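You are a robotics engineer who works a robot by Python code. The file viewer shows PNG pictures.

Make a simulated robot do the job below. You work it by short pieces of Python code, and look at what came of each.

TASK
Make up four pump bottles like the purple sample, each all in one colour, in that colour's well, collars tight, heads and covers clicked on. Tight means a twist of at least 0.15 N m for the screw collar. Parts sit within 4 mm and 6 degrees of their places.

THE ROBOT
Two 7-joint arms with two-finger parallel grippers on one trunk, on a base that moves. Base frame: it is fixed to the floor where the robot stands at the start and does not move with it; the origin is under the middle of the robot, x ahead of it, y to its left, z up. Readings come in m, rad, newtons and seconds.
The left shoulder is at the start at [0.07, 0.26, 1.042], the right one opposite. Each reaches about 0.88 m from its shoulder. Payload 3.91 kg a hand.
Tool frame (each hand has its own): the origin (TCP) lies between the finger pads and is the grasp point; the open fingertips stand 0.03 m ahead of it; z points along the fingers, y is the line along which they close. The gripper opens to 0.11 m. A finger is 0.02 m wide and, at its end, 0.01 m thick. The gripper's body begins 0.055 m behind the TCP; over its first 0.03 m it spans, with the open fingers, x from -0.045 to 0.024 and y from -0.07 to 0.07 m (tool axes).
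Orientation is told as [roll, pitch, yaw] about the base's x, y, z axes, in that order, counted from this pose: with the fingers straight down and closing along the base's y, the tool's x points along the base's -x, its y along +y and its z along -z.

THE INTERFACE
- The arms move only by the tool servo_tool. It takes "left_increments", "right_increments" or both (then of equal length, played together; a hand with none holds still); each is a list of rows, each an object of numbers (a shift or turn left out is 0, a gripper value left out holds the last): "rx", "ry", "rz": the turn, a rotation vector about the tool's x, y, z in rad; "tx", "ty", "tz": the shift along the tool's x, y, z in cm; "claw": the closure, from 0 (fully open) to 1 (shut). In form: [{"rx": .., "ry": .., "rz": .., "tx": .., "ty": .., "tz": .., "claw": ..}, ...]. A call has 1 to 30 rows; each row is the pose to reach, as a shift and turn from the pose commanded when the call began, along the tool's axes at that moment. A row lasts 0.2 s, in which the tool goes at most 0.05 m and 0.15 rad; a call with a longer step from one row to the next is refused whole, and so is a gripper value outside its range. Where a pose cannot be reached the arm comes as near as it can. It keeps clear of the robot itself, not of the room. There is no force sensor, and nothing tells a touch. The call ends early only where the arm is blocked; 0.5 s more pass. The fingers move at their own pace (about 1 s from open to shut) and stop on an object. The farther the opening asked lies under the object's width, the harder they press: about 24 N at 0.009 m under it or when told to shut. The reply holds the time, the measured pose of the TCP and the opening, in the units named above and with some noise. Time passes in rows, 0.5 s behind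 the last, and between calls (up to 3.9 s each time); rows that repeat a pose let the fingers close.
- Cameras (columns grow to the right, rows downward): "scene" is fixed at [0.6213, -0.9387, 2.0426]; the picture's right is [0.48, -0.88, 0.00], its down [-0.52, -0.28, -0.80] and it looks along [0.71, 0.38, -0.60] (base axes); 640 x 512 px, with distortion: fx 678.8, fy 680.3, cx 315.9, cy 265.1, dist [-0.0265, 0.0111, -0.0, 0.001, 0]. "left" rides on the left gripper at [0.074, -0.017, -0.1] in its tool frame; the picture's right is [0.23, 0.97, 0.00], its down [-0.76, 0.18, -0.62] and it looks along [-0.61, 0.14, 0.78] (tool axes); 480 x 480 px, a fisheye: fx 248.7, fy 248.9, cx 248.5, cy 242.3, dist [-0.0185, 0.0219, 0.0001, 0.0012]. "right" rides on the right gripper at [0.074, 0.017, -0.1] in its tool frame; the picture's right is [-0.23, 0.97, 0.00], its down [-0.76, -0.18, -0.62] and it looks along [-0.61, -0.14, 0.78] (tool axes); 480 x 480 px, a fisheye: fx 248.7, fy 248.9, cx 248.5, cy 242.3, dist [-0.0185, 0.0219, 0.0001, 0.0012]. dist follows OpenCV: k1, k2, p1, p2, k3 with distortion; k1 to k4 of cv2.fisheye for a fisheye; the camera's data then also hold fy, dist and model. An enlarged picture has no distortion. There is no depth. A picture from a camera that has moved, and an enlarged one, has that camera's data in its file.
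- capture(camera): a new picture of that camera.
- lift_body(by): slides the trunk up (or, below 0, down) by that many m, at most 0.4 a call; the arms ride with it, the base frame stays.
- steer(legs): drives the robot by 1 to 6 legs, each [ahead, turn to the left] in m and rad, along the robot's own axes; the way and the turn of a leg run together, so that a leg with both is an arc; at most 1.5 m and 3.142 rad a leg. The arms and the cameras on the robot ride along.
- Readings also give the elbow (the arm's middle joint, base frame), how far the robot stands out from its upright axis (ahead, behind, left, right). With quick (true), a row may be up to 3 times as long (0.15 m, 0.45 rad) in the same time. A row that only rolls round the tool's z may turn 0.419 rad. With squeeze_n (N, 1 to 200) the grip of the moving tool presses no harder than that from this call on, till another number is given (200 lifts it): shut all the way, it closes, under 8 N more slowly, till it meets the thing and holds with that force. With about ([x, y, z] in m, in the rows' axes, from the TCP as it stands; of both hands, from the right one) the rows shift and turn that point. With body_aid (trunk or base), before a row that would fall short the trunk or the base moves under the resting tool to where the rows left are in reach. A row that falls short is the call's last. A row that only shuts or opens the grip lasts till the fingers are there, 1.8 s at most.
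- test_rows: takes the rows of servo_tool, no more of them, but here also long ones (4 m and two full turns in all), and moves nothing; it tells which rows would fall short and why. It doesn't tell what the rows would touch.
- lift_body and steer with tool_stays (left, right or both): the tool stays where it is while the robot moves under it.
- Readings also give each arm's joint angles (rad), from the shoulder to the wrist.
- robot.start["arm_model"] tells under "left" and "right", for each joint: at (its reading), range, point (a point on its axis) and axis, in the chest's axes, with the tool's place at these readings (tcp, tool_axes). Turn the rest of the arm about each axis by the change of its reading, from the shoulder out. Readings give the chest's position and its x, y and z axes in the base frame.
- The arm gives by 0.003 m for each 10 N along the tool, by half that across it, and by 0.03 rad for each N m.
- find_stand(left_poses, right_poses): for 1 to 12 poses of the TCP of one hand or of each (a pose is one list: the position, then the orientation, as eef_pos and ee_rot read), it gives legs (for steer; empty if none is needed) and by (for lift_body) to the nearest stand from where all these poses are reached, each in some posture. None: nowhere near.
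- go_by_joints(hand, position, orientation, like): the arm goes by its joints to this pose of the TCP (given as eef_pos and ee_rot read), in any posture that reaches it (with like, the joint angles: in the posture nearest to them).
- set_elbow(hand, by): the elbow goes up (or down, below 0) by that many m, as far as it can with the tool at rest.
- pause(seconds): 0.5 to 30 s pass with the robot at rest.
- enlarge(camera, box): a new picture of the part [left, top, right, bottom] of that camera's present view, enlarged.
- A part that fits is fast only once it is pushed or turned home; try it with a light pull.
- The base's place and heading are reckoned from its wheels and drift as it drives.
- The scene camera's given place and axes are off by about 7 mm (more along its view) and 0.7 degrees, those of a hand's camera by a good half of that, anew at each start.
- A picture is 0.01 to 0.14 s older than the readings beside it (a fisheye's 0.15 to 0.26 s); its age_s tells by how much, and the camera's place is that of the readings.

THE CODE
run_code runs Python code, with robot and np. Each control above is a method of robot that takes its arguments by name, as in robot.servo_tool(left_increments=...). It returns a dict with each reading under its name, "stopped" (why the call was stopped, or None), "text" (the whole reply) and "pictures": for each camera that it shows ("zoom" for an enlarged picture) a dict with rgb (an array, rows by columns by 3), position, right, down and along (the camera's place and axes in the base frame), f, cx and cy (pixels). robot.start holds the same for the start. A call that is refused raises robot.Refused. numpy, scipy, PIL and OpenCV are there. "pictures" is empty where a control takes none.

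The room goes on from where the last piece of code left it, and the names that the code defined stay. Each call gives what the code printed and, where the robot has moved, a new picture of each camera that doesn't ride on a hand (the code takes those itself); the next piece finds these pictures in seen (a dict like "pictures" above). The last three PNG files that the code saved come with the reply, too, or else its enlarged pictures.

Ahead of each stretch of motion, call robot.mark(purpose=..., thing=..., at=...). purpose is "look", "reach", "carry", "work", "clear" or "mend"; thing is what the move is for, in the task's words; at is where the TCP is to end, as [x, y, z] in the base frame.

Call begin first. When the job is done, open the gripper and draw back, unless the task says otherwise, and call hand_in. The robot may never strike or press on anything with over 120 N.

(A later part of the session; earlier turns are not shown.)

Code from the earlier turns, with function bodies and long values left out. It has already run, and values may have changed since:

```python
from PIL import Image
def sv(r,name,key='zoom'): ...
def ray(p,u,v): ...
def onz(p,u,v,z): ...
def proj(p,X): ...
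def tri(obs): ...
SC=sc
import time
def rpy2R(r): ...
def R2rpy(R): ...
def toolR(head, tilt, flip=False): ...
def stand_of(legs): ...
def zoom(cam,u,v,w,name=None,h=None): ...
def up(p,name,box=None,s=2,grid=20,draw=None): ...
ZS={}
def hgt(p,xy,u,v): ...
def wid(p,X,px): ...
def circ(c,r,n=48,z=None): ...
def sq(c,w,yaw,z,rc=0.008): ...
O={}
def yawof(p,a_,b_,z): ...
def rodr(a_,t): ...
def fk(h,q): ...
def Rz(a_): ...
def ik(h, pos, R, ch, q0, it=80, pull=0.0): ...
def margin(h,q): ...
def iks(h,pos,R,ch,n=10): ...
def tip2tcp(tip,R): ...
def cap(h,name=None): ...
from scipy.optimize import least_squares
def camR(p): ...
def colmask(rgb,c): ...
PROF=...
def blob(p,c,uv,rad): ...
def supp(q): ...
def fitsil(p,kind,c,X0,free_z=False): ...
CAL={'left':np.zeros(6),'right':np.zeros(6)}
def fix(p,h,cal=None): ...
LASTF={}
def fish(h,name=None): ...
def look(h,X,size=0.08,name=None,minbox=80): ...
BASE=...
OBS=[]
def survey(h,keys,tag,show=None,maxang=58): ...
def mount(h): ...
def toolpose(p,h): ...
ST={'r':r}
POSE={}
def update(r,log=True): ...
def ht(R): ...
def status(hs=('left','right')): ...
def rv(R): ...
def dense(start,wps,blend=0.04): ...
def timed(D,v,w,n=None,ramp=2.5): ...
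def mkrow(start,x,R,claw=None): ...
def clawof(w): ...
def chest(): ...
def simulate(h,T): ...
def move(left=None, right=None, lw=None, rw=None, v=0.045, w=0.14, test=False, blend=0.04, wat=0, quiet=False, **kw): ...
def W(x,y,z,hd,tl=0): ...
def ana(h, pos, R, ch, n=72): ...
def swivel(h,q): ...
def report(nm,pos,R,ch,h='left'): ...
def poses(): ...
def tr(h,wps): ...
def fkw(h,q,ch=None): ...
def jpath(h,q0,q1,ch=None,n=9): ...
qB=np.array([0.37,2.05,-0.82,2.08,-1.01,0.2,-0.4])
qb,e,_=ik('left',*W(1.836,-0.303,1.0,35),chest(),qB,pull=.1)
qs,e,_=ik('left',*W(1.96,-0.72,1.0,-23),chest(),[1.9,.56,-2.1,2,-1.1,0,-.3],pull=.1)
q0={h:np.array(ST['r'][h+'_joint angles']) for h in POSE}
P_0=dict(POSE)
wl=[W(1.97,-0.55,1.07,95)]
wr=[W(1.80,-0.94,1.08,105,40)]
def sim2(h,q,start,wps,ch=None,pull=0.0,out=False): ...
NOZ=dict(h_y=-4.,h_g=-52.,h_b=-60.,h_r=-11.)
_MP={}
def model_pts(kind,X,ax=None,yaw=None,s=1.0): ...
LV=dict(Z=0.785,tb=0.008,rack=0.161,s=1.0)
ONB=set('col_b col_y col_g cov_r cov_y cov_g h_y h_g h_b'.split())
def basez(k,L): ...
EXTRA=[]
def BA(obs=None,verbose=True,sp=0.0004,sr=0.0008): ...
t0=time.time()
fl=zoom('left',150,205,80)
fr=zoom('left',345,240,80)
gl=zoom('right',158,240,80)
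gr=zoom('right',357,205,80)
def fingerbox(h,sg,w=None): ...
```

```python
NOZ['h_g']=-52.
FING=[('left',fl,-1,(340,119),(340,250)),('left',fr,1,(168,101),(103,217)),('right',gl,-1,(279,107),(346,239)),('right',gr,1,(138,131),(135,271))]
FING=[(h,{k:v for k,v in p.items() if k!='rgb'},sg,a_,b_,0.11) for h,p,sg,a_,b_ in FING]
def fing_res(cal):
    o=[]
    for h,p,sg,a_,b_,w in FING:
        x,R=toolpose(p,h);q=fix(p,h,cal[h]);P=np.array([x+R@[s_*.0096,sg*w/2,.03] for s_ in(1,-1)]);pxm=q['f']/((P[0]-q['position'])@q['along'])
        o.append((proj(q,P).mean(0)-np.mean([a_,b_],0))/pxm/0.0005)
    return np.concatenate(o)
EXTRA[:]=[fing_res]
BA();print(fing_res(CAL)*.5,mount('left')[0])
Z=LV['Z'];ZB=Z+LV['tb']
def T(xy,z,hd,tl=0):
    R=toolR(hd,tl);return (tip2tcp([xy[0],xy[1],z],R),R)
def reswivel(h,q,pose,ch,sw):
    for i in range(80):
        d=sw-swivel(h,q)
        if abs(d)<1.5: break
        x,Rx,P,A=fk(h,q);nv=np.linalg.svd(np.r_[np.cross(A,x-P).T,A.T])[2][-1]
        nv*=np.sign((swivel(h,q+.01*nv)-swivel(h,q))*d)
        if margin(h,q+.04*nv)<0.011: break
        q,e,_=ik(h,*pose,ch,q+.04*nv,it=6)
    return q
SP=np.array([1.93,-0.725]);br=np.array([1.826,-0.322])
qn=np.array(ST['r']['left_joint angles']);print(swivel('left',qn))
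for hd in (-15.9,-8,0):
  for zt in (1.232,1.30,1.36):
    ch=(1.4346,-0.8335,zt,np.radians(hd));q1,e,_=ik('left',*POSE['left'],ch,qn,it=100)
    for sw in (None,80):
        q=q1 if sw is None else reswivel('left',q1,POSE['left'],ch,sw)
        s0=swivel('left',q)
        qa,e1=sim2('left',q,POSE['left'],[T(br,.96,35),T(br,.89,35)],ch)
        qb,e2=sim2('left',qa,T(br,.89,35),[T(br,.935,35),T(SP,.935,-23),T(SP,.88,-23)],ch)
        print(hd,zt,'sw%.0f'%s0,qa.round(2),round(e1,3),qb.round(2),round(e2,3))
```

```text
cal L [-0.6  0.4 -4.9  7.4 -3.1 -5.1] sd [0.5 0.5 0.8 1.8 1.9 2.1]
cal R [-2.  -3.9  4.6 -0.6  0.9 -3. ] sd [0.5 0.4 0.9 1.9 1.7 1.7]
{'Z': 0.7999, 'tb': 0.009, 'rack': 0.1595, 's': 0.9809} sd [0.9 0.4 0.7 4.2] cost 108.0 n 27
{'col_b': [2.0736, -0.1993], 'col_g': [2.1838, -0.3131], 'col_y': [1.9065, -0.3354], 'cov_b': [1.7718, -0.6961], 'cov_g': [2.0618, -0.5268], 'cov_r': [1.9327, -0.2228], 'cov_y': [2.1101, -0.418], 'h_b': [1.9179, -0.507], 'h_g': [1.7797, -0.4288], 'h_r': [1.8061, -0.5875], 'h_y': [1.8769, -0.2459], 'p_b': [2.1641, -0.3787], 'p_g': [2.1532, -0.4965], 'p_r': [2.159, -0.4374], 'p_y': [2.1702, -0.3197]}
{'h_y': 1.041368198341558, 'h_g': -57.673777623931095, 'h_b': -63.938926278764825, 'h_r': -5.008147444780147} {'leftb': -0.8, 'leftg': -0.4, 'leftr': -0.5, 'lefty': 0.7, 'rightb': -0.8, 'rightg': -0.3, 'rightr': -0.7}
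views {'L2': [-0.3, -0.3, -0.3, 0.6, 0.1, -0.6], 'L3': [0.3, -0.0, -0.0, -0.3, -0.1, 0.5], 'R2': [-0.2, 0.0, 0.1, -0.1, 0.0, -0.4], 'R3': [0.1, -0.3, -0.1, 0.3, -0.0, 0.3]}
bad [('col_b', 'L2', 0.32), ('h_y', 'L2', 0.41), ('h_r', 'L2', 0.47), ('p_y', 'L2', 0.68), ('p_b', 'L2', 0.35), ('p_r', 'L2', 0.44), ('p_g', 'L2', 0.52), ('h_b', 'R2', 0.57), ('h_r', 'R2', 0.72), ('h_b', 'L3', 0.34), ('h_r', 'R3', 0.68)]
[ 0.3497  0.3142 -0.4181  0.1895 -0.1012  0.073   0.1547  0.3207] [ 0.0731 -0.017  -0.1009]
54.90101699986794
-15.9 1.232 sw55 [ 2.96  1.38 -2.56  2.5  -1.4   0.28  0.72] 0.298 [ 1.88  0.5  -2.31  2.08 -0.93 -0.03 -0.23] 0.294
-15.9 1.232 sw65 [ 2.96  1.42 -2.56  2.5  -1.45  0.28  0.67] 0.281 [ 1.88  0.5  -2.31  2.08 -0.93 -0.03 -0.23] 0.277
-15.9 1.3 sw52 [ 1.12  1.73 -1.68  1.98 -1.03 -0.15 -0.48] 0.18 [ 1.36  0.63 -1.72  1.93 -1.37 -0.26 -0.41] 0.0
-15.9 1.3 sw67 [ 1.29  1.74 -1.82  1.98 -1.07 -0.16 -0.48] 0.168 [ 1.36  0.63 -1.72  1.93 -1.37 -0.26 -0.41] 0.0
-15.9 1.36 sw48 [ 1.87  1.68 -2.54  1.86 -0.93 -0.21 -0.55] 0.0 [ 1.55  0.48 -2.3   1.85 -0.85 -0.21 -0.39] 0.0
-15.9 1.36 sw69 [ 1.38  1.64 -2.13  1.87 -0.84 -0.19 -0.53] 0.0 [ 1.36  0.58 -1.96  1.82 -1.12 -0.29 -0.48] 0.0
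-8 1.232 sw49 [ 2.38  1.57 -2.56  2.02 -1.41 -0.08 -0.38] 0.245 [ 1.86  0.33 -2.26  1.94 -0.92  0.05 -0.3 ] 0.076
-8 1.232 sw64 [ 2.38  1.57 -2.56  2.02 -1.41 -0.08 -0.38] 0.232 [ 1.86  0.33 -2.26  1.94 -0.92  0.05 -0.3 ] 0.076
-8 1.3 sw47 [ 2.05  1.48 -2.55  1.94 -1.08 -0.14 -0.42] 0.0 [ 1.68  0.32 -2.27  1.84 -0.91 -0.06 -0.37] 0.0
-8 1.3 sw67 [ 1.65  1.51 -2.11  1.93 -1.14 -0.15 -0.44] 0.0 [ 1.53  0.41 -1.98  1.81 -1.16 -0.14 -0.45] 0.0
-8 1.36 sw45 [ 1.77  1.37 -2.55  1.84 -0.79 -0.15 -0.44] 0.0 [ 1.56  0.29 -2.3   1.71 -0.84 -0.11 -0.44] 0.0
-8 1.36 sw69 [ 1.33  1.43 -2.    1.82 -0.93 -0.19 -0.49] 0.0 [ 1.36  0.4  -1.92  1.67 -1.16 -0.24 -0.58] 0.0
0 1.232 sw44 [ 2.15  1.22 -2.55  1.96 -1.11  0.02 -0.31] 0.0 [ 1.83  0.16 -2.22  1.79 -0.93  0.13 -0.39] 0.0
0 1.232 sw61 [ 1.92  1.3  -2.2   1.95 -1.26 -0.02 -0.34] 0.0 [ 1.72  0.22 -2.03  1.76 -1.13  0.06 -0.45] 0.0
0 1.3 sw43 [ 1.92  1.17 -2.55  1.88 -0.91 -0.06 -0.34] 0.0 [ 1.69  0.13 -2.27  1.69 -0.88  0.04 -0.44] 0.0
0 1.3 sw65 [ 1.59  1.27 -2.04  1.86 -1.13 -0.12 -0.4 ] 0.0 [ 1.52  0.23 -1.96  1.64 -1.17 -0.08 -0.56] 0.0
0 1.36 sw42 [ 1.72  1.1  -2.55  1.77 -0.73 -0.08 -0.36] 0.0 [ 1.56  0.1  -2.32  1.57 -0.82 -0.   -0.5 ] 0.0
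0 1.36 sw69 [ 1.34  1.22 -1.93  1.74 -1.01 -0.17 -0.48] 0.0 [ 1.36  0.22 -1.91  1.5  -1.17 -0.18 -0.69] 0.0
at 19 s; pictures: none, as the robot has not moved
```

```python
Z=LV['Z'];ZB=Z+LV['tb']
# re-derive scene estimates with the true table height, and the shift into the present frame
def rescale(X,dz=0.024):
    o=SC['position'];return o+(np.array(X)-o)*(o[2]-X[2]-dz)/(o[2]-X[2])
ks=[k for k in BASE if k!='col_r'];A_=np.array([rescale(O[k])[:2] for k in ks]);B_=np.array([BASE[k][:2] for k in ks])
def rigid(A_,B_):
    a0=A_.mean(0);b0=B_.mean(0);H_=(A_-a0).T@(B_-b0);th=np.arctan2(H_[0,1]-H_[1,0],H_[0,0]+H_[1,1]);R=Rz(th)[:2,:2];return R,b0-R@a0,th
Rs_,ts_,th=rigid(A_,B_);print(np.degrees(th),np.abs(A_@Rs_.T+ts_-B_).max(0))
def s2n(X): return Rs_@rescale(X)[:2]+ts_
BOT={c:s2n(O['bot_'+c]) for c in 'rbgy'};BASE['col_r'][:2]=s2n(O['col_r']);WELL={c:s2n(O['w'+c]) for c in 'rbgy'};SAMPLE=s2n(O['sample'])
print(BOT,BASE['col_r'],WELL,SAMPLE,[s2n(onz(SC,u,v,.776)) for u,v in [(88,259),(219,178),(556,298),(470,441)]])
SP=np.array([1.93,-0.72]);HB=dict(r=.096,y=.114,g=.135,b=.152)
for hd,zt in [(0,1.232),(-3,1.26)]:
  ch=(1.4346,-0.8335,zt,np.radians(hd));Rt=Rz(np.radians(hd+15.9));o=np.array([1.4346,-0.8335,0])
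  cur=(Rt@(POSE['left'][0]-o)+o+[0,0,zt-1.232],Rt@POSE['left'][1]);q=qn.copy();print(hd,zt)
  def go(nm,wps):
    global q,cur
    q,e=sim2('left',q,cur,wps,ch);cur=wps[-1];print('  %-8s'%nm,q.round(2),'sw%.0f'%swivel('left',q),'ERR %.3f'%e if e>.002 else '')
  for c,bh,bt,ct,chd,hh,vt,rel in [('r',35,0,42,47,-5,0,(1.90,-0.03)),('b',40,15,15,33,-64,0,(1.82,-0.06)),('y',-8,18,0,35,0,5,(1.9,-0.13)),('g',5,0,65,55,-55,0,(1.82,-0.15))]:
    top=Z+HB[c];b0=top+(0.009 if c=='r' else 0)
    go('bot',[T(BOT[c],b0+.05,bh,bt),T(BOT[c],b0-.013,bh,bt)]);go('spot',[T(BOT[c],b0+.04,bh,bt),T(SP,top+.04,-15,bt),T(SP,top-.013,-15,bt)])
    p_=BASE['p_'+c];go('pump',[T(SP,1.03,0,20),T(p_,1.03,15,20),T(p_,.973,15,20),T(p_,.985+HB[c],15,20)]);go('spot',[T(SP,top+HB[c]+.02,-10,20),T(SP,top,-10,20)])
    p_=BASE['col_'+c];go('col',[T(SP,1.0,0,20),T(p_[:2]-.1*np.array([np.cos(np.radians(chd)),np.sin(np.radians(chd))]),1.0 if c!='g' else .86,chd,ct),T(p_,p_[2]+.006,chd,ct)])
    go('spot',[T(p_[:2]-.1*np.array([np.cos(np.radians(chd)),np.sin(np.radians(chd))]),1.0 if c!='g' else .86,chd,ct),T(SP,1.0,-30,ct),T(SP,top,-30,ct)])
    go('screw0',[T(SP,top+.04,0,0),T(SP,top,70,0),T(SP,top,130,0)]);go('screw1',[T(SP,top,30,0),T(SP,top,-70,0),T(SP,top,-160,0)])
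    p_=BASE['h_'+c];go('head',[T(SP,1.0,-100),T(p_,.92,hh),T(p_,p_[2]+.004,hh)]);go('spot',[T(p_,.92,hh),T(SP,1.0,-15),T(SP,top+.03,-15)])
    p_=BASE['cov_'+c];go('cov',[T(SP,1.0,0),T(p_,.95,10,vt),T(p_,p_[2]+.03,10,vt)]);go('spot',[T(p_,.98,10,vt),T(SP,1.03,-15,vt),T(SP,top+.03,-15,vt)])
    go('relay',[T(SP,top+.12,-15,vt),T(rel,top+.12,45,vt),T(rel,top+.03,45,vt),T(rel,top+.1,45,vt)])
```

```text
-0.024867205150484593 [0.0018 0.0031]
{'r': array([ 1.8275, -0.3217]), 'b': array([ 2.0422, -0.1019]), 'g': array([ 2.0681, -0.6218]), 'y': array([ 2.2128, -0.6691])} [ 2.0186 -0.0195  0.7999] {'r': array([2.1086, 0.1245]), 'b': array([2.0844, 0.3777]), 'g': array([2.0922, 0.293 ]), 'y': array([2.1005, 0.2091])} [ 2.1618 -0.1888] [array([1.806 , 0.5103]), array([2.4226, 0.445 ]), array([ 2.3077, -0.817 ]), array([ 1.6931, -0.7606])]
0 1.232
  bot      [ 2.16  1.22 -2.55  1.96 -1.11  0.02 -0.31] sw52 
  spot     [ 1.83  0.17 -2.22  1.8  -0.93  0.13 -0.25] sw43 
  pump     [ 2.08  0.45 -2.39  1.09 -1.01  0.39 -0.63] sw34 
  spot     [ 1.85  0.21 -2.21  2.09 -0.95 -0.37  0.04] sw44 
  col      [ 1.38  0.96 -2.49  0.74 -0.24 -0.03 -0.48] sw24 
  spot     [ 1.67  0.5  -2.22  2.27 -0.54 -0.93 -0.74] sw56 
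  screw0   [ 1.72  0.25 -1.96  1.78 -1.2   0.07  2.21] sw56 
  screw1   [ 2.03  0.01 -2.55  1.84 -0.54  0.23 -2.64] sw24 
  head     [ 1.76  0.43 -2.53  2.21 -0.72 -0.33 -0.11] sw34 
  spot     [ 2.02  0.12 -2.35  1.85 -0.77  0.24 -0.17] sw34 
  cov      [ 1.81  0.98 -2.52  1.23 -0.88  0.35 -1.08] sw34 
  spot     [ 1.89  0.21 -2.13  1.83 -1.02  0.18 -0.25] sw46 
  relay    [ 1.61  0.83 -2.55  0.21 -1.35  1.05 -1.45] sw-53 ERR 0.116
  bot      [ 1.61  0.71 -2.54  0.27 -0.91  0.77 -0.92] sw-34 ERR 0.099
  spot     [ 1.46 -0.22 -1.12  0.05 -1.46 -0.46 -1.62] sw1 ERR 0.230
  pump     [ 1.86  0.36 -0.87  0.04 -1.46 -0.77 -1.77] sw17 ERR 0.275
  spot     [ 1.75  0.33 -1.82  2.13 -1.34 -0.3   0.05] sw61 ERR 0.179
  col      [ 1.41  0.7  -2.08  0.5  -0.9   0.32 -0.97] sw22 
  spot     [ 1.73  0.4  -1.77  2.06 -1.27 -0.17 -0.45] sw65 
  screw0   [ 1.69  0.29 -1.7   1.8  -1.45  0.09  2.2 ] sw67 
  screw1   [ 1.96  0.21 -2.14  1.85 -1.01  0.24 -2.76] sw44 
  head     [ 1.66  0.71 -2.22  1.81 -0.98 -0.07 -1.62] sw49 
  spot     [ 1.9   0.27 -1.91  1.84 -1.24  0.24 -0.28] sw55 
  cov      [ 1.53  0.26 -2.01  2.29 -1.25 -0.32  0.58] sw58 
  spot     [ 1.88  0.27 -1.89  1.84 -1.27  0.23 -0.28] sw56 
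  relay    [ 2.4   1.24 -2.55  0.97 -1.45  0.27 -1.16] sw52 ERR 0.055
  bot      [ 1.62 -0.03 -2.38  0.55 -0.82  0.49 -0.81] sw15 ERR 0.039
  spot     [ 1.79  0.28 -2.08  2.07 -1.04 -0.33 -0.11] sw51 
  pump     [ 1.97  0.46 -2.46  0.58 -1.08  0.64 -1.04] sw14 
  spot     [ 1.8   0.27 -2.05  2.1  -1.12 -0.36  0.04] sw52 
  col      [ 1.7   1.02 -2.28  1.61 -0.97  0.05 -0.38] sw47 
  spot     [ 1.82  0.23 -2.06  1.81 -1.1   0.14 -0.54] sw50 
  screw0   [ 1.66  0.28 -1.8   1.78 -1.36  0.05  2.19] sw64 
  screw1   [ 1.97  0.13 -2.32  1.84 -0.82  0.21 -2.72] sw36 
  head     [ 1.82  1.11 -2.51  1.49 -0.86  0.16 -1.19] sw40 
  spot     [ 1.92  0.22 -2.1   1.84 -1.05  0.21 -0.24] sw47 
  cov      [ 1.63  0.44 -2.41  0.87 -0.85  0.48 -0.77] sw26 
  spot     [ 1.93  0.24 -2.1   1.93 -1.03  0.1  -0.19] sw47 
  relay    [ 2.26  1.12 -2.53  1.12 -1.33  0.34 -0.87] sw47 
  bot      [ 1.8   0.25 -2.21  1.22 -1.09  0.41 -0.48] sw39 
  spot     [ 1.85  0.23 -2.07  1.82 -1.08  0.16 -0.27] sw49 
  pump     [ 2.1   0.39 -2.22  1.09 -1.19  0.34 -0.61] sw39 
  spot     [ 1.87  0.27 -2.05  2.13 -1.1  -0.31  0.06] sw50 
  col      [ 1.29  0.21 -2.54  0.54 -0.83 -0.51  0.16] sw1 
  spot     [ 1.66  0.07 -2.54  2.36 -1.45 -1.71  0.68] sw18 ERR 0.130
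  screw0   [ 1.65  0.29 -1.69  1.78 -1.46  0.05  2.19] sw68 ERR 0.011
  screw1   [ 1.93  0.2  -2.15  1.84 -1.    0.21 -2.77] sw44 
  head     [ 1.68  1.1  -2.3   2.2  -1.01 -0.31 -1.54] sw49 
  spot     [ 1.91  0.25 -1.99  1.84 -1.16  0.23 -0.26] sw51 
  cov      [ 1.65  0.41 -2.23  1.16 -1.01  0.3  -0.58] sw40 
  spot     [ 1.91  0.25 -1.99  1.84 -1.16  0.23 -0.26] sw51 
  relay    [ 2.42  1.25 -2.56  1.29 -1.45  0.28 -0.85] sw57 ERR 0.046
-3 1.26
  bot      [ 2.11  1.32 -2.55  1.96 -1.1  -0.04 -0.35] sw53 
  spot     [ 1.77  0.23 -2.23  1.82 -0.93  0.05 -0.25] sw44 
  pump     [ 2.06  0.56 -2.37  1.19 -1.01  0.29 -0.6 ] sw39 
  spot     [ 1.78  0.26 -2.24  2.1  -0.96 -0.46  0.05] sw45 
  col      [ 1.27  0.99 -2.48  0.68 -0.16 -0.01 -0.42] sw20 
  spot     [ 1.56  0.6  -2.21  2.26 -0.44 -0.99 -0.9 ] sw60 
  screw0   [ 1.66  0.32 -1.97  1.81 -1.19 -0.01  2.22] sw57 
  screw1   [ 1.96  0.08 -2.55  1.86 -0.58  0.15 -2.65] sw27 
  head     [ 1.67  0.49 -2.54  2.19 -0.71 -0.4  -0.14] sw35 
  spot     [ 1.95  0.18 -2.37  1.89 -0.78  0.16 -0.17] sw36 
  cov      [ 1.75  1.06 -2.52  1.24 -0.83  0.32 -1.08] sw34 
  spot     [ 1.84  0.27 -2.16  1.87 -1.01  0.11 -0.23] sw47 
  relay    [ 1.87  1.07 -2.55  0.56 -1.12  0.71 -1.14] sw12 ERR 0.208
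  bot      [ 1.57  0.82 -2.37  0.33 -0.95  0.62 -1.  ] sw-14 ERR 0.057
  spot     [ 1.63  0.41 -1.78  2.08 -1.35 -0.31 -0.12] sw66 
  pump     [ 1.97  0.61 -1.96  0.81 -1.37  0.18 -1.06] sw49 
  spot     [ 1.69  0.38 -1.85  2.16 -1.34 -0.38  0.08] sw61 
  col      [ 1.35  0.78 -2.06  0.55 -0.83  0.29 -0.94] sw25 
  spot     [ 1.68  0.46 -1.81  2.1  -1.25 -0.25 -0.43] sw65 
  screw0   [ 1.62  0.36 -1.7   1.84 -1.46  0.02  2.23] sw69 
  screw1   [ 1.87  0.29 -2.1   1.89 -1.07  0.14 -2.75] sw49 
  head     [ 1.57  0.79 -2.17  1.81 -0.98 -0.13 -1.66] sw51 
  spot     [ 1.82  0.34 -1.89  1.89 -1.27  0.15 -0.25] sw58 
  cov      [ 1.43  0.32 -2.01  2.27 -1.27 -0.41  0.57] sw60 
  spot     [ 1.81  0.34 -1.87  1.88 -1.3   0.14 -0.25] sw59 
  relay    [ 2.46  1.23 -2.56  0.88 -1.44  0.48 -1.23] sw53 ERR 0.131
  bot      [ 1.61  0.08 -2.35  0.69 -0.78  0.38 -0.77] sw25 ERR 0.035
  spot     [ 1.77  0.31 -2.18  2.09 -0.98 -0.41 -0.09] sw48 
  pump     [ 2.01  0.61 -2.43  0.8  -1.03  0.5  -0.96] sw29 
  spot     [ 1.79  0.29 -2.17  2.13 -1.03 -0.43  0.06] sw47 
  col      [ 1.72  1.05 -2.43  1.62 -0.84  0.04 -0.36] sw41 
  spot     [ 1.82  0.26 -2.17  1.85 -0.99  0.09 -0.5 ] sw46 
  screw0   [ 1.66  0.33 -1.91  1.82 -1.25  0.01  2.23] sw60 
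  screw1   [ 1.96  0.14 -2.44  1.88 -0.71  0.15 -2.68] sw32 
  head     [ 1.77  1.17 -2.55  1.48 -0.79  0.14 -1.19] sw37 
  spot     [ 1.88  0.27 -2.14  1.88 -1.02  0.14 -0.22] sw47 
  cov      [ 1.59  0.52 -2.42  0.91 -0.8   0.42 -0.75] sw28 
  spot     [ 1.89  0.29 -2.15  1.96 -1.    0.02 -0.17] sw47 
  relay    [ 2.29  1.23 -2.55  1.16 -1.32  0.26 -0.87] sw51 
  bot      [ 1.78  0.33 -2.24  1.29 -1.04  0.35 -0.44] sw40 
  spot     [ 1.81  0.28 -2.13  1.86 -1.04  0.09 -0.24] sw48 
  pump     [ 2.09  0.5  -2.23  1.22 -1.15  0.27 -0.54] sw43 
  spot     [ 1.82  0.3  -2.12  2.15 -1.07 -0.39  0.08] sw49 
  col      [ 1.23  0.25 -2.54  0.5  -0.8  -0.51  0.19] sw-3 
  spot     [ 1.56  0.18 -2.5   2.33 -1.46 -1.77  0.59] sw22 ERR 0.223
  screw0   [ 1.58  0.36 -1.69  1.82 -1.46 -0.02  2.21] sw70 ERR 0.015
  screw1   [ 1.84  0.28 -2.11  1.87 -1.06  0.11 -2.76] sw49 
  head     [ 1.56  1.17 -2.26  2.17 -0.97 -0.37 -1.6 ] sw47 
  spot     [ 1.83  0.32 -1.97  1.88 -1.2   0.14 -0.24] sw55 
  cov      [ 1.59  0.5  -2.18  1.18 -1.01  0.23 -0.6 ] sw43 
  spot     [ 1.83  0.32 -1.97  1.88 -1.2   0.14 -0.24] sw55 
  relay    [ 2.5   1.32 -2.56  1.29 -1.46  0.24 -0.87] sw63 ERR 0.222
at 19 s; pictures: none, as the robot has not moved
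```

```python
robot.mark(purpose='reach',thing='red bottle',at=[1.87,-0.42,1.07])
r=robot.steer(legs=[[0,0.277]]);update(r);status();print(chest(),r['stands out'])
OBS0=list(OBS)
survey('left',list(BASE),'L4','a.png');survey('right',list(BASE),'R4','b.png');Image.fromarray(np.hstack([LASTF['left']['rgb'],LASTF['right']['rgb']])).save('c.png')
```

```text
left [ 1.8721 -0.417   1.0715] head/tilt/lean 110.85 0.15 0.24 w 0.1098 q [2.4, 0.94, -2.41, 2.06, -1.25, 0.34, 1.34] elb [1.68, -0.28, 1.4]
right [ 1.8156 -0.8388  1.0801] head/tilt/lean 120.86 40.01 -0.04 w 0.1102 q [1.75, 0.44, -1.63, 2.07, -0.83, 0.42, -1.85] elb [1.86, -1.23, 1.3]
(1.4349, -0.8349, 1.2321, -0.001) [0.508, 0.284, 0.635, 0.454]
col_b [ 2.075 -0.196] d [1.4 3.3] grow -1.1 med 0.68 rad 50
col_y [ 1.9066 -0.3336] d [0.  1.7] grow -0.1 med 0.39 rad 71
col_g [ 2.1839 -0.3107] d [0.2 2.4] grow -1.2 med 0.48 rad 48
cov_r [ 1.933  -0.2195] d [0.3 3.3] grow -1.0 med 0.18 rad 34
cov_y [ 2.109  -0.4166] d [-1.1  1.4] grow 0.0 med 0.22 rad 59
cov_g [ 2.0604 -0.5248] d [-1.4  2. ] grow -1.4 med 0.45 rad 62
cov_b none
h_y [ 1.8778 -0.2423] d [0.9 3.6] grow 0.2 med 0.80 rad 33
h_g [ 1.7798 -0.4281] d [0.1 0.7] grow -0.7 med 0.43 rad 37
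h_b [ 1.9182 -0.5062] d [0.3 0.8] grow -0.7 med 0.28 rad 40
h_r [ 1.8127 -0.5846] d [6.6 2.9] grow -0.1 med 5.35 rad 38
p_y [ 2.169  -0.3185] d [-1.2  1.2] grow -2.4 med 0.30 rad 46
p_b [ 2.1632 -0.3771] d [-0.9  1.5] grow -2.1 med 0.19 rad 39
col_y [ 1.906  -0.3355] d [-0.6 -0.1] grow 1.5 med 0.28 rad 24
cov_g [ 2.0596 -0.5306] d [-2.2 -3.9] grow -0.9 med 0.22 rad 43
cov_b [ 1.771  -0.6976] d [-0.7 -1.5] grow -2.4 med 0.18 rad 71
h_g [ 1.7792 -0.4304] d [-0.6 -1.6] grow -0.9 med 0.19 rad 24
h_b [ 1.9169 -0.5092] d [-1.  -2.2] grow -1.3 med 0.16 rad 30
h_r [ 1.8057 -0.5889] d [-0.3 -1.4] grow -0.6 med 0.21 rad 32
at 21 s; pictures: scene, a.png, b.png, c.png
```

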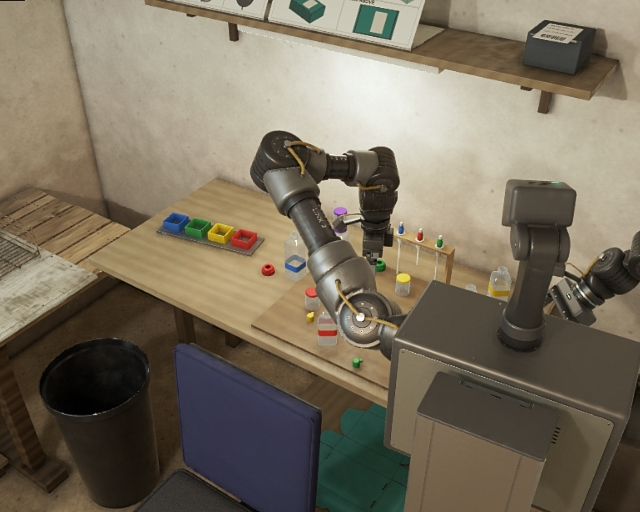

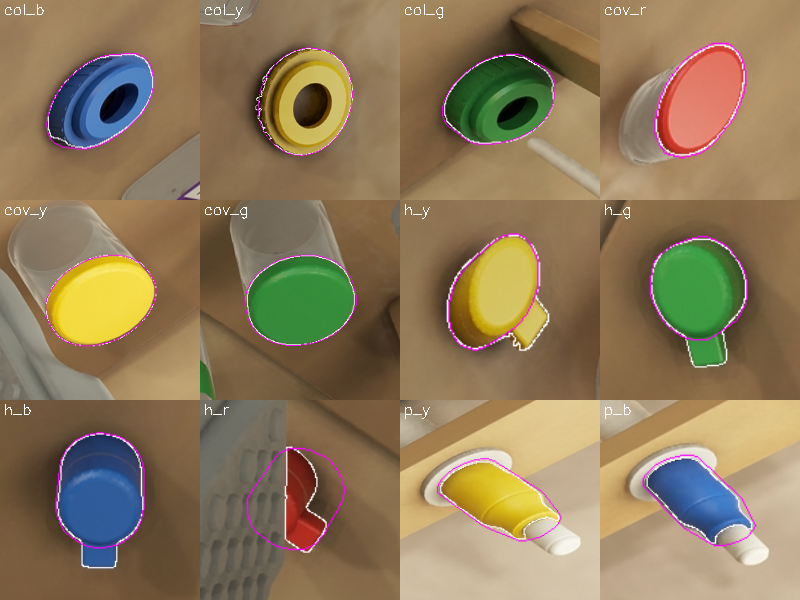

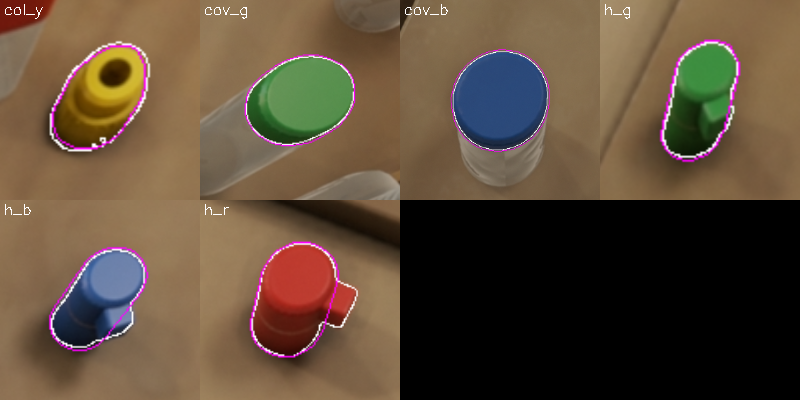

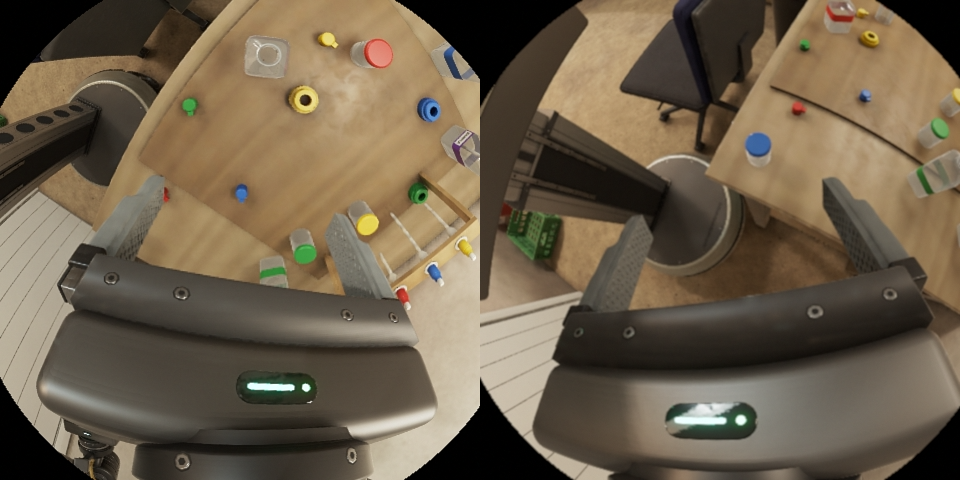

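```python
OBS[:]=[o for o in OBS if o['rms']<2]
PROF['p']=[(.0082,.002),(.0082,.0165),(.0058,.0215),(.0058,.0238)];_MP.clear()
BA()
Z=LV['Z'];ZB=Z+LV['tb']
p=ZS['red'];Bs=onz(p,314,424,0.809+.002);fr_=Bs[:2]-0.025*np.array([np.cos(np.radians(28.5)),np.sin(np.radians(28.5))])
print('band red',hgt(p,fr_,315,359)-.809,hgt(p,fr_,315,399)-.809,'neck top',hgt(p,Bs,316,233)-.809,'neck bottom',hgt(p,Bs,316,262)-.809,'bottom edge',hgt(p,fr_,315,467)-.809)
BYAW=dict(r=28.5,b=-6.,g=-42.8,y=28.5);BAND=dict(r=(.027,.045),y=(.036,.054),g=(.04,.058),b=(.043,.061))
def botdraw(xy,z0,c,yaw):
    col=(255,0,255);H=HB[c]
    return [(circ([*xy,z0+H],.0125),col),(circ([*xy,z0+H],.0102),col),(circ([*xy,z0+H-.014],.0122),(0,255,255)),(sq(xy,.0505,yaw,z0+BAND[c][0],.010),col),(sq(xy,.0505,yaw,z0+BAND[c][1],.010),col),(sq(xy,.05,yaw,z0+.002,.010),(0,255,255))]
fish('left');p=look('left',[*BOT['r'],ZB+.05],0.1)
up(p,'a.png',s=2,grid=40,draw=botdraw(BOT['r'],ZB,'r',BYAW['r']))
```

```text
cal L [-2.1  0.  -5.1  6.5  0.7 -4.6] sd [0.4 0.4 0.6 1.1 1.2 1.4]
cal R [-1.5 -4.5  3.7 -4.3  1.4 -5.9] sd [0.4 0.4 0.7 1.2 1.2 1.2]
{'Z': 0.7985, 'tb': 0.0093, 'rack': 0.1613, 's': 0.9839} sd [0.7 0.4 0.4 3.2] cost 180.1 n 44
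{'col_b': [2.0742, -0.1956], 'col_g': [2.1848, -0.3104], 'col_y': [1.9058, -0.3338], 'cov_b': [1.7717, -0.6961], 'cov_g': [2.0619, -0.5262], 'cov_r': [1.9323, -0.2192], 'cov_y': [2.1103, -0.4169], 'h_b': [1.9176, -0.5067], 'h_g': [1.779, -0.429], 'h_r': [1.8054, -0.5874], 'h_y': [1.8764, -0.2428], 'p_b': [2.1645, -0.3772], 'p_g': [2.1538, -0.4957], 'p_r': [2.1593, -0.4366], 'p_y': [2.1703, -0.3182]}
{'h_y': 3.6559526013852954, 'h_g': -56.27369588365347, 'h_b': -63.664072387214986, 'h_r': -7.577350746232058} {'leftb': -0.4, 'leftg': -0.1, 'leftr': -0.4, 'lefty': 1.0, 'rightb': -0.8, 'rightg': -0.4, 'rightr': -1.4, 'righty': 2.2}
views {'L2': [-0.8, -0.1, -0.6, 0.7, 0.2, 0.4], 'L3': [0.4, -0.3, -0.1, 0.3, -0.0, 0.6], 'L4': [-0.3, -0.2, 0.3, -0.5, -0.7, -1.2], 'R2': [-0.2, 0.0, 0.1, 0.1, -0.6, 0.1], 'R3': [0.1, -0.1, -0.1, 0.4, -0.0, 0.6], 'R4': [0.5, -0.6, -0.2, -0.3, 1.0, -0.8]}
bad [('h_y', 'L2', 0.4), ('h_r', 'L2', 0.56), ('p_y', 'L2', 0.34), ('p_b', 'L2', 0.36), ('p_r', 'L2', 0.35), ('h_b', 'R2', 0.87), ('h_r', 'R2', 0.98), ('h_b', 'L3', 0.41), ('h_r', 'L3', 0.5), ('p_g', 'L3', 0.52), ('h_r', 'R3', 0.54), ('col_b', 'L4', 0.3), ('col_y', 'L4', 0.39), ('h_y', 'L4', 0.39), ('h_b', 'L4', 0.42), ('p_y', 'L4', 0.39), ('p_b', 'L4', 0.48), ('col_y', 'R4', 0.49), ('h_r', 'R4', 0.34)]
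band red 0.05709999999999993 0.03749999999999998 neck top 0.09559999999999991 neck bottom 0.08179999999999998 bottom edge 0.0036999999999999256
at 21 s; pictures: a.png
```

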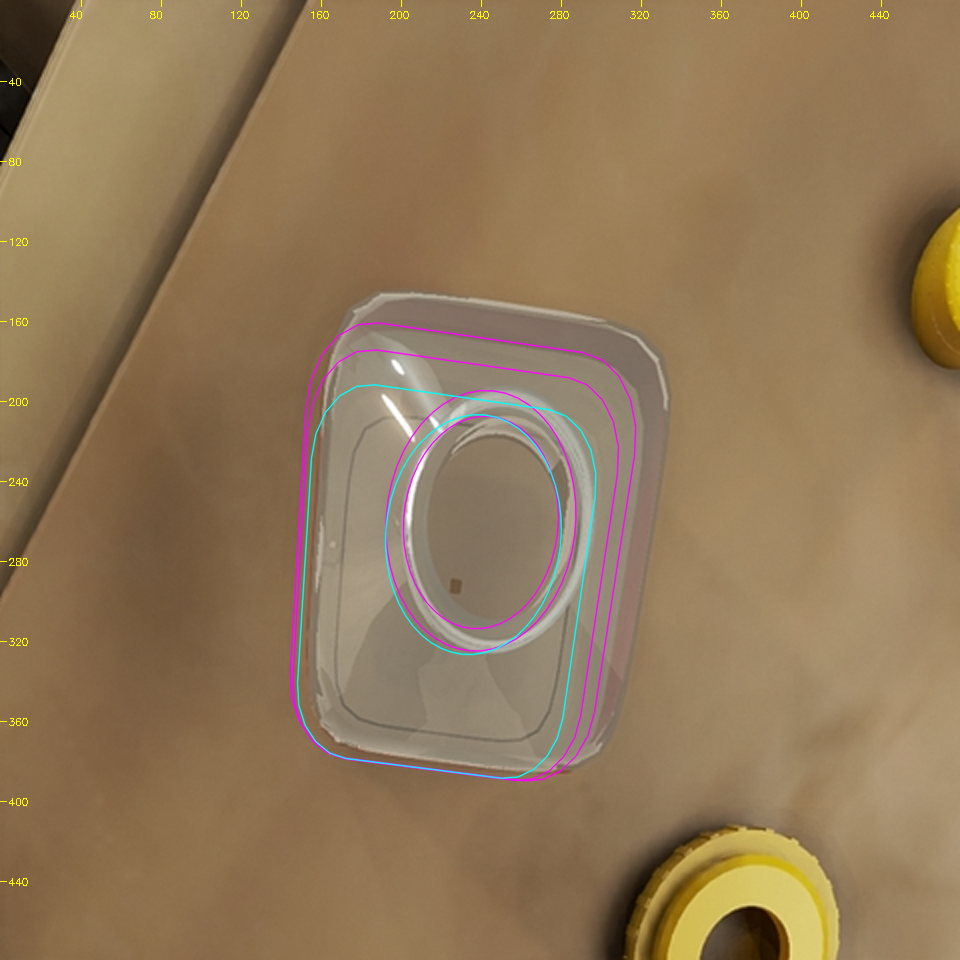

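```python
HB['r']=.0956;BAND['r']=(.0375,.0571)
print(onz(p,249,260,ZB+HB['r']),onz(p,227,292,ZB+.002));BOT['r']=onz(p,249,260,ZB+HB['r'])[:2]
SP=np.array([1.93,-0.72]);RH=75.
def RP(z,back=0.008): 
    R=toolR(RH,90);return (np.array([*SP,z])-back*R[:,2],R)
wl=[T(BOT['r'],ZB+HB['r']+.035,42)];wr=[W(1.905,-0.80,0.92,80,84),RP(Z+.056)]
move(left=wl,right=wr,test=True)
robot.mark(purpose='reach',thing='red bottle',at=list(wl[0][0]))
move(left=wl,right=wr,lw=0.056)
survey('left',list(BASE),'L5','a.png');survey('right',list(BASE),'R5','b.png');Image.fromarray(np.hstack([LASTF['left']['rgb'],LASTF['right']['rgb']])).save('c.png')
```

```text
[ 1.8292 -0.32    0.9034] [ 1.8288 -0.3195  0.8098]
left 12 rows; sim [ 1.93  1.33 -2.01  1.96 -1.46  0.04 -0.22] [0.    0.01  1.261]
right 12 rows; sim [ 0.71  0.29 -1.48  1.43  0.11  0.27 -2.38] [0.    0.441 0.952]
every row is in reach
["left joints allow a turn about the tool's z of: [2.793, -3.142]", "right joints allow a turn about the tool's z of: [5.934, -1.222]"]
left n 12 err mm [ 0.4  0.1 -1.1] deg [-0.02  0.12 -0.03]
right n 12 err mm [ 1.4  1.6 -0.5] deg [-0.11  0.19 -0.01]
left [ 1.8296 -0.3199  0.9672] head/tilt/lean 41.97 -0.1 -0.06 w 0.0557 q [2.22, 1.26, -2.4, 1.98, -1.31, 0.09, -0.19] elb [1.63, -0.22, 1.29]
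right [ 1.9293 -0.7262  0.854 ] head/tilt/lean 74.99 89.85 -0.16 w 0.1102 q [0.74, 0.3, -1.53, 1.43, 0.16, 0.26, -2.34] elb [1.75, -1.17, 0.96]
col_y [ 1.9078 -0.3298] d [2. 4.] grow 0.2 med 0.26 rad 102
h_y [ 1.8784 -0.2391] d [2.  3.7] grow -0.2 med 0.30 rad 49
h_g none
h_b [ 1.9195 -0.5015] d [1.8 5.1] grow -1.3 med 0.21 rad 46
col_r [ 2.0245 -0.0371] d [  6.  -17.6] grow -2.0 med 1.27 rad 28
col_b [ 2.079  -0.2052] d [ 4.8 -9.5] grow -1.7 med 0.68 rad 36
col_y [ 1.9116 -0.3368] d [ 5.7 -3. ] grow 1.6 med 0.56 rad 49
col_g [ 2.1632 -0.3284] d [-21.6 -18. ] grow 23.5 med 3.66 rad 37
cov_r [ 1.9384 -0.2439] d [  6.2 -24.7] grow -2.8 med 0.69 rad 28
cov_y [ 2.0624 -0.5329] d [ -47.9 -116.1] grow -3.4 med 0.88 rad 36
cov_g [ 2.0637 -0.5331] d [ 1.9 -7. ] grow 0.3 med 1.20 rad 51
h_y [ 1.8846 -0.2508] d [ 8.2 -7.9] grow 0.6 med 0.33 rad 28
h_g [ 1.7849 -0.4282] d [5.9 0.8] grow -1.3 med 0.28 rad 38
h_b [ 1.9219 -0.5062] d [4.3 0.4] grow -1.9 med 0.32 rad 51
h_r [ 1.8091 -0.5834] d [3.7 4. ] grow -0.3 med 0.81 rad 60
p_y [ 2.1809 -0.3089] d [10.6  9.2] grow -1.3 med 0.36 rad 20
p_b [ 2.1713 -0.3744] d [6.7 2.8] grow -2.3 med 0.49 rad 22
p_r [ 2.1645 -0.4357] d [5.2 0.8] grow -2.3 med 0.42 rad 26
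p_g [ 2.1563 -0.4976] d [ 2.5 -1.9] grow -2.5 med 0.66 rad 31
at 24 s; pictures: scene, a.png, b.png, c.png
```

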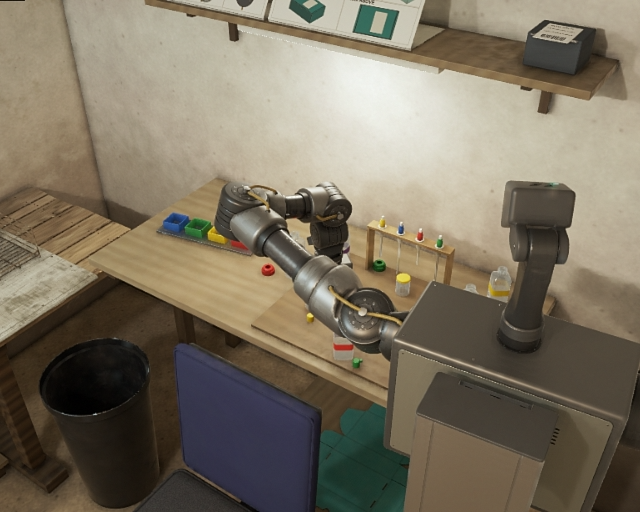

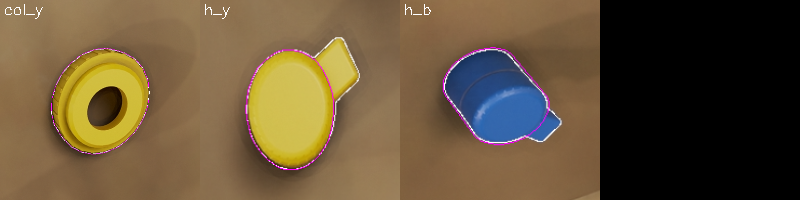

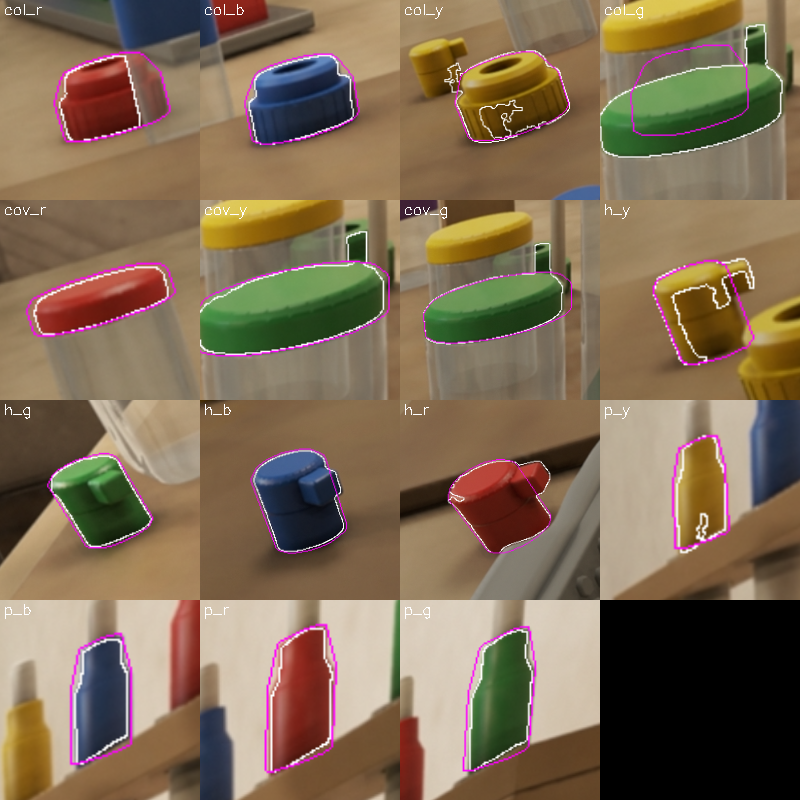

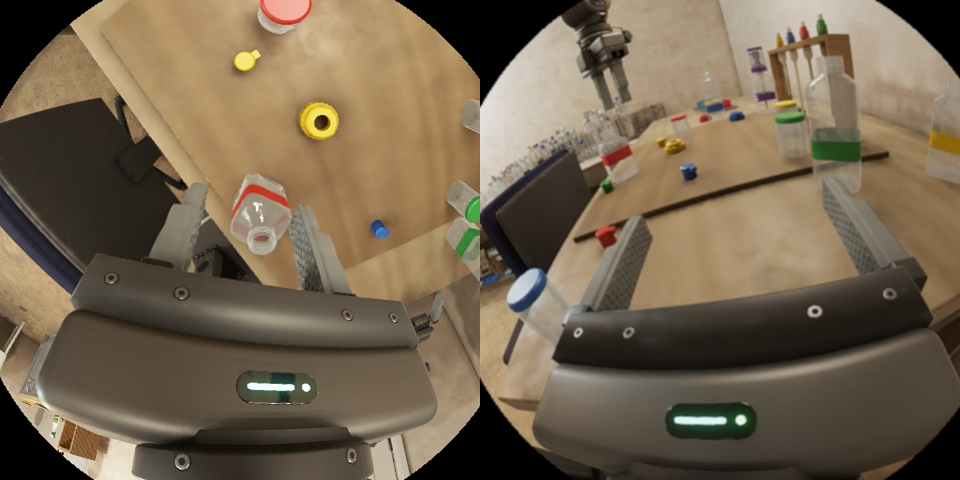

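```python
OBS[:]=[o for o in OBS if not(o['tag']=='R5' and o['k'] in('col_r','col_g','cov_y','cov_g','col_y','h_y','h_r'))]
X=onz(LASTF['left'],262,240,ZB+HB['r']);print(X,X[:2]-BOT['r'])
p=look('left',[*X[:2],ZB+.05],0.12);up(p,'a.png',s=2,grid=40,draw=botdraw(X[:2],ZB,'r',BYAW['r']))
p2=look('right',[*X[:2],ZB+.06],0.2);up(p2,'b.png',s=1.6,grid=40,draw=botdraw(X[:2],ZB,'r',BYAW['r']))
p3=zoom('scene',335,335,106,'c.png')
```

```text
[ 1.808  -0.3677  0.9034] [-0.0212 -0.0478]
at 24 s; pictures: a.png, b.png, c.png
```

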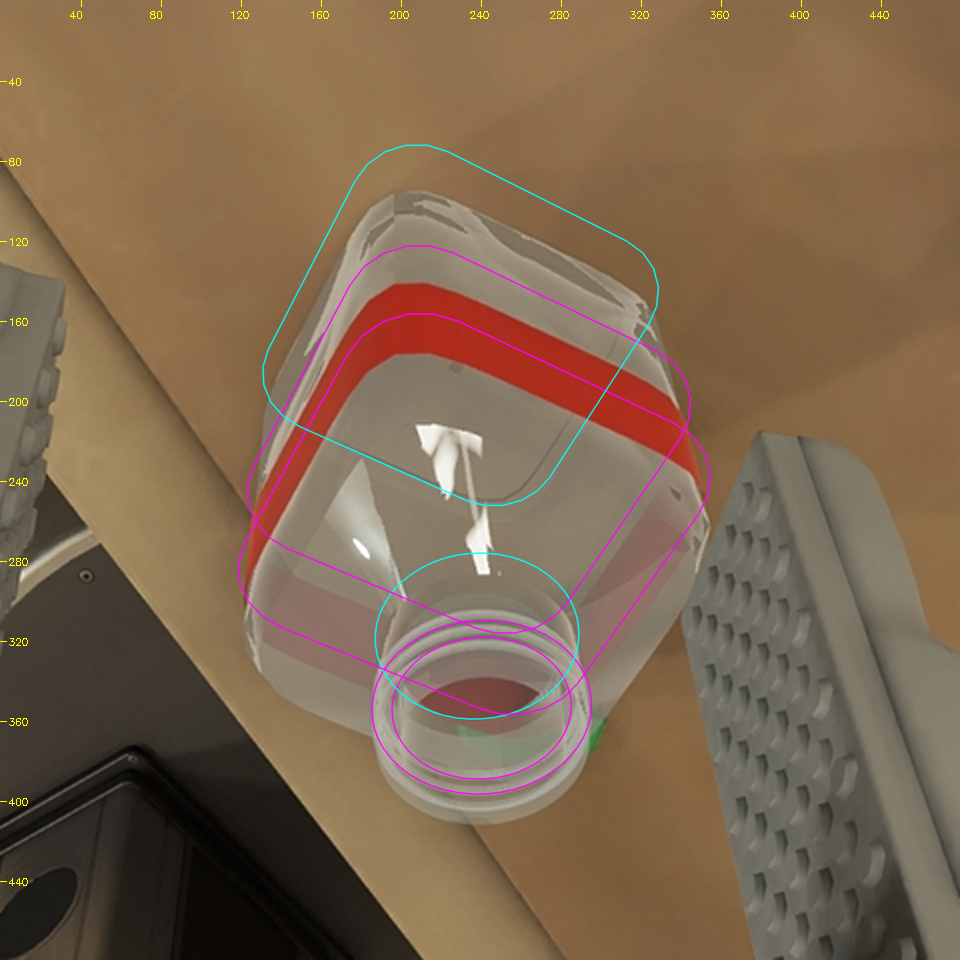

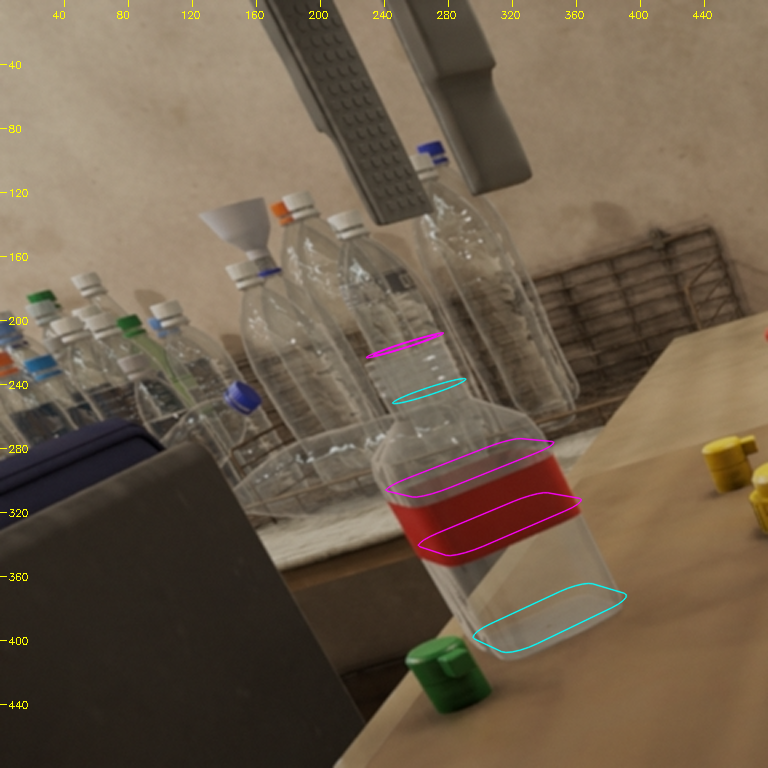

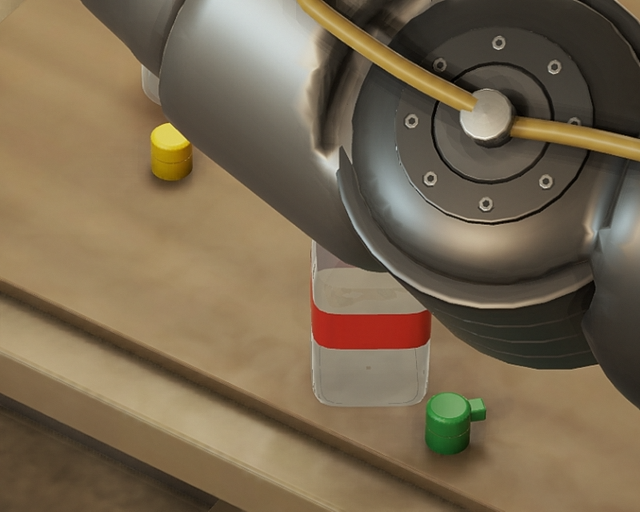

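```python
BA()
Z=LV['Z'];ZB=Z+LV['tb'];p=fix(p,'left');p2=fix(p2,'right')
print(onz(p,240,364,ZB+HB['r']),onz(p,227,183,ZB+.002),tri([(p,240,364),(p2,253,216)]))
print('scene',Rs_@onz(p3,368,368,.811)[:2]+ts_)
```

```text
cal L [-1.   0.6 -5.8  6.5 -2.3  1.8] sd [0.4 0.4 0.5 1.  1.  1. ]
cal R [-1.4 -2.9  2.8  1.1 -2.1 -2.9] sd [0.4 0.3 0.5 0.9 0.8 0.9]
{'Z': 0.7985, 'tb': 0.0096, 'rack': 0.1618, 's': 0.9858} sd [0.6 0.4 0.3 2.6] cost 273.9 n 55
{'col_b': [2.0782, -0.1947], 'col_g': [2.1883, -0.3106], 'col_y': [1.9084, -0.3323], 'cov_b': [1.7717, -0.6946], 'cov_g': [2.0634, -0.5261], 'cov_r': [1.9357, -0.2176], 'cov_y': [2.1127, -0.4169], 'h_b': [1.919, -0.5051], 'h_g': [1.7801, -0.4253], 'h_r': [1.8059, -0.5854], 'h_y': [1.8795, -0.2408], 'p_b': [2.1673, -0.3778], 'p_g': [2.1556, -0.4964], 'p_r': [2.1617, -0.4372], 'p_y': [2.1734, -0.3186]}
{'h_y': -4.276591554165534, 'h_g': -54.39569479627161, 'h_b': -63.68970201801061, 'h_r': -8.392994408685633} {'leftb': -0.5, 'leftg': -0.1, 'leftr': -0.4, 'lefty': 0.9, 'rightb': -0.8, 'rightg': -0.3, 'rightr': -1.2, 'righty': -0.1}
views {'L2': [-1.4, 0.0, -0.6, 0.6, -0.8, 0.2], 'L3': [0.5, -0.5, -0.3, 0.6, 0.3, 0.3], 'L4': [0.6, -0.5, 0.3, -0.1, 0.2, -0.8], 'L5': [0.3, 0.7, 0.1, -0.9, 0.3, 0.4], 'R2': [-0.2, 0.2, 0.0, -0.2, -0.1, 0.5], 'R3': [0.3, -0.1, 0.0, 0.1, 0.1, 1.2], 'R4': [1.1, -0.7, -0.3, 0.8, 1.9, 0.1], 'R5': [-1.1, 0.8, 0.0, -0.8, -1.8, -1.8]}
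bad [('h_y', 'L2', 0.45), ('h_r', 'L2', 0.63), ('p_y', 'L2', 0.31), ('p_b', 'L2', 0.39), ('p_r', 'L2', 0.37), ('h_b', 'R2', 0.96), ('h_r', 'R2', 1.09), ('h_b', 'L3', 0.75), ('h_r', 'L3', 0.71), ('p_g', 'L3', 0.52), ('h_r', 'R3', 0.56), ('col_y', 'L4', 0.31), ('h_y', 'L4', 0.39), ('h_g', 'L4', 0.57), ('h_b', 'L4', 0.5), ('p_y', 'L4', 0.44), ('p_b', 'L4', 0.54), ('col_y', 'R4', 2.21), ('cov_g', 'R4', 0.35), ('h_r', 'R4', 0.37), ('col_b', 'R5', 0.43), ('h_g', 'R5', 0.33), ('p_y', 'R5', 0.55), ('p_b', 'R5', 0.57), ('p_r', 'R5', 0.49), ('p_g', 'R5', 0.45)]
[ 1.8066 -0.3707  0.9037] [ 1.8052 -0.3724  0.8101] (array([ 1.8075, -0.3693,  0.9056]), [0.0001, 0.0001])
scene [ 1.7995 -0.3827]
at 24 s; pictures: none, as the robot has not moved
```

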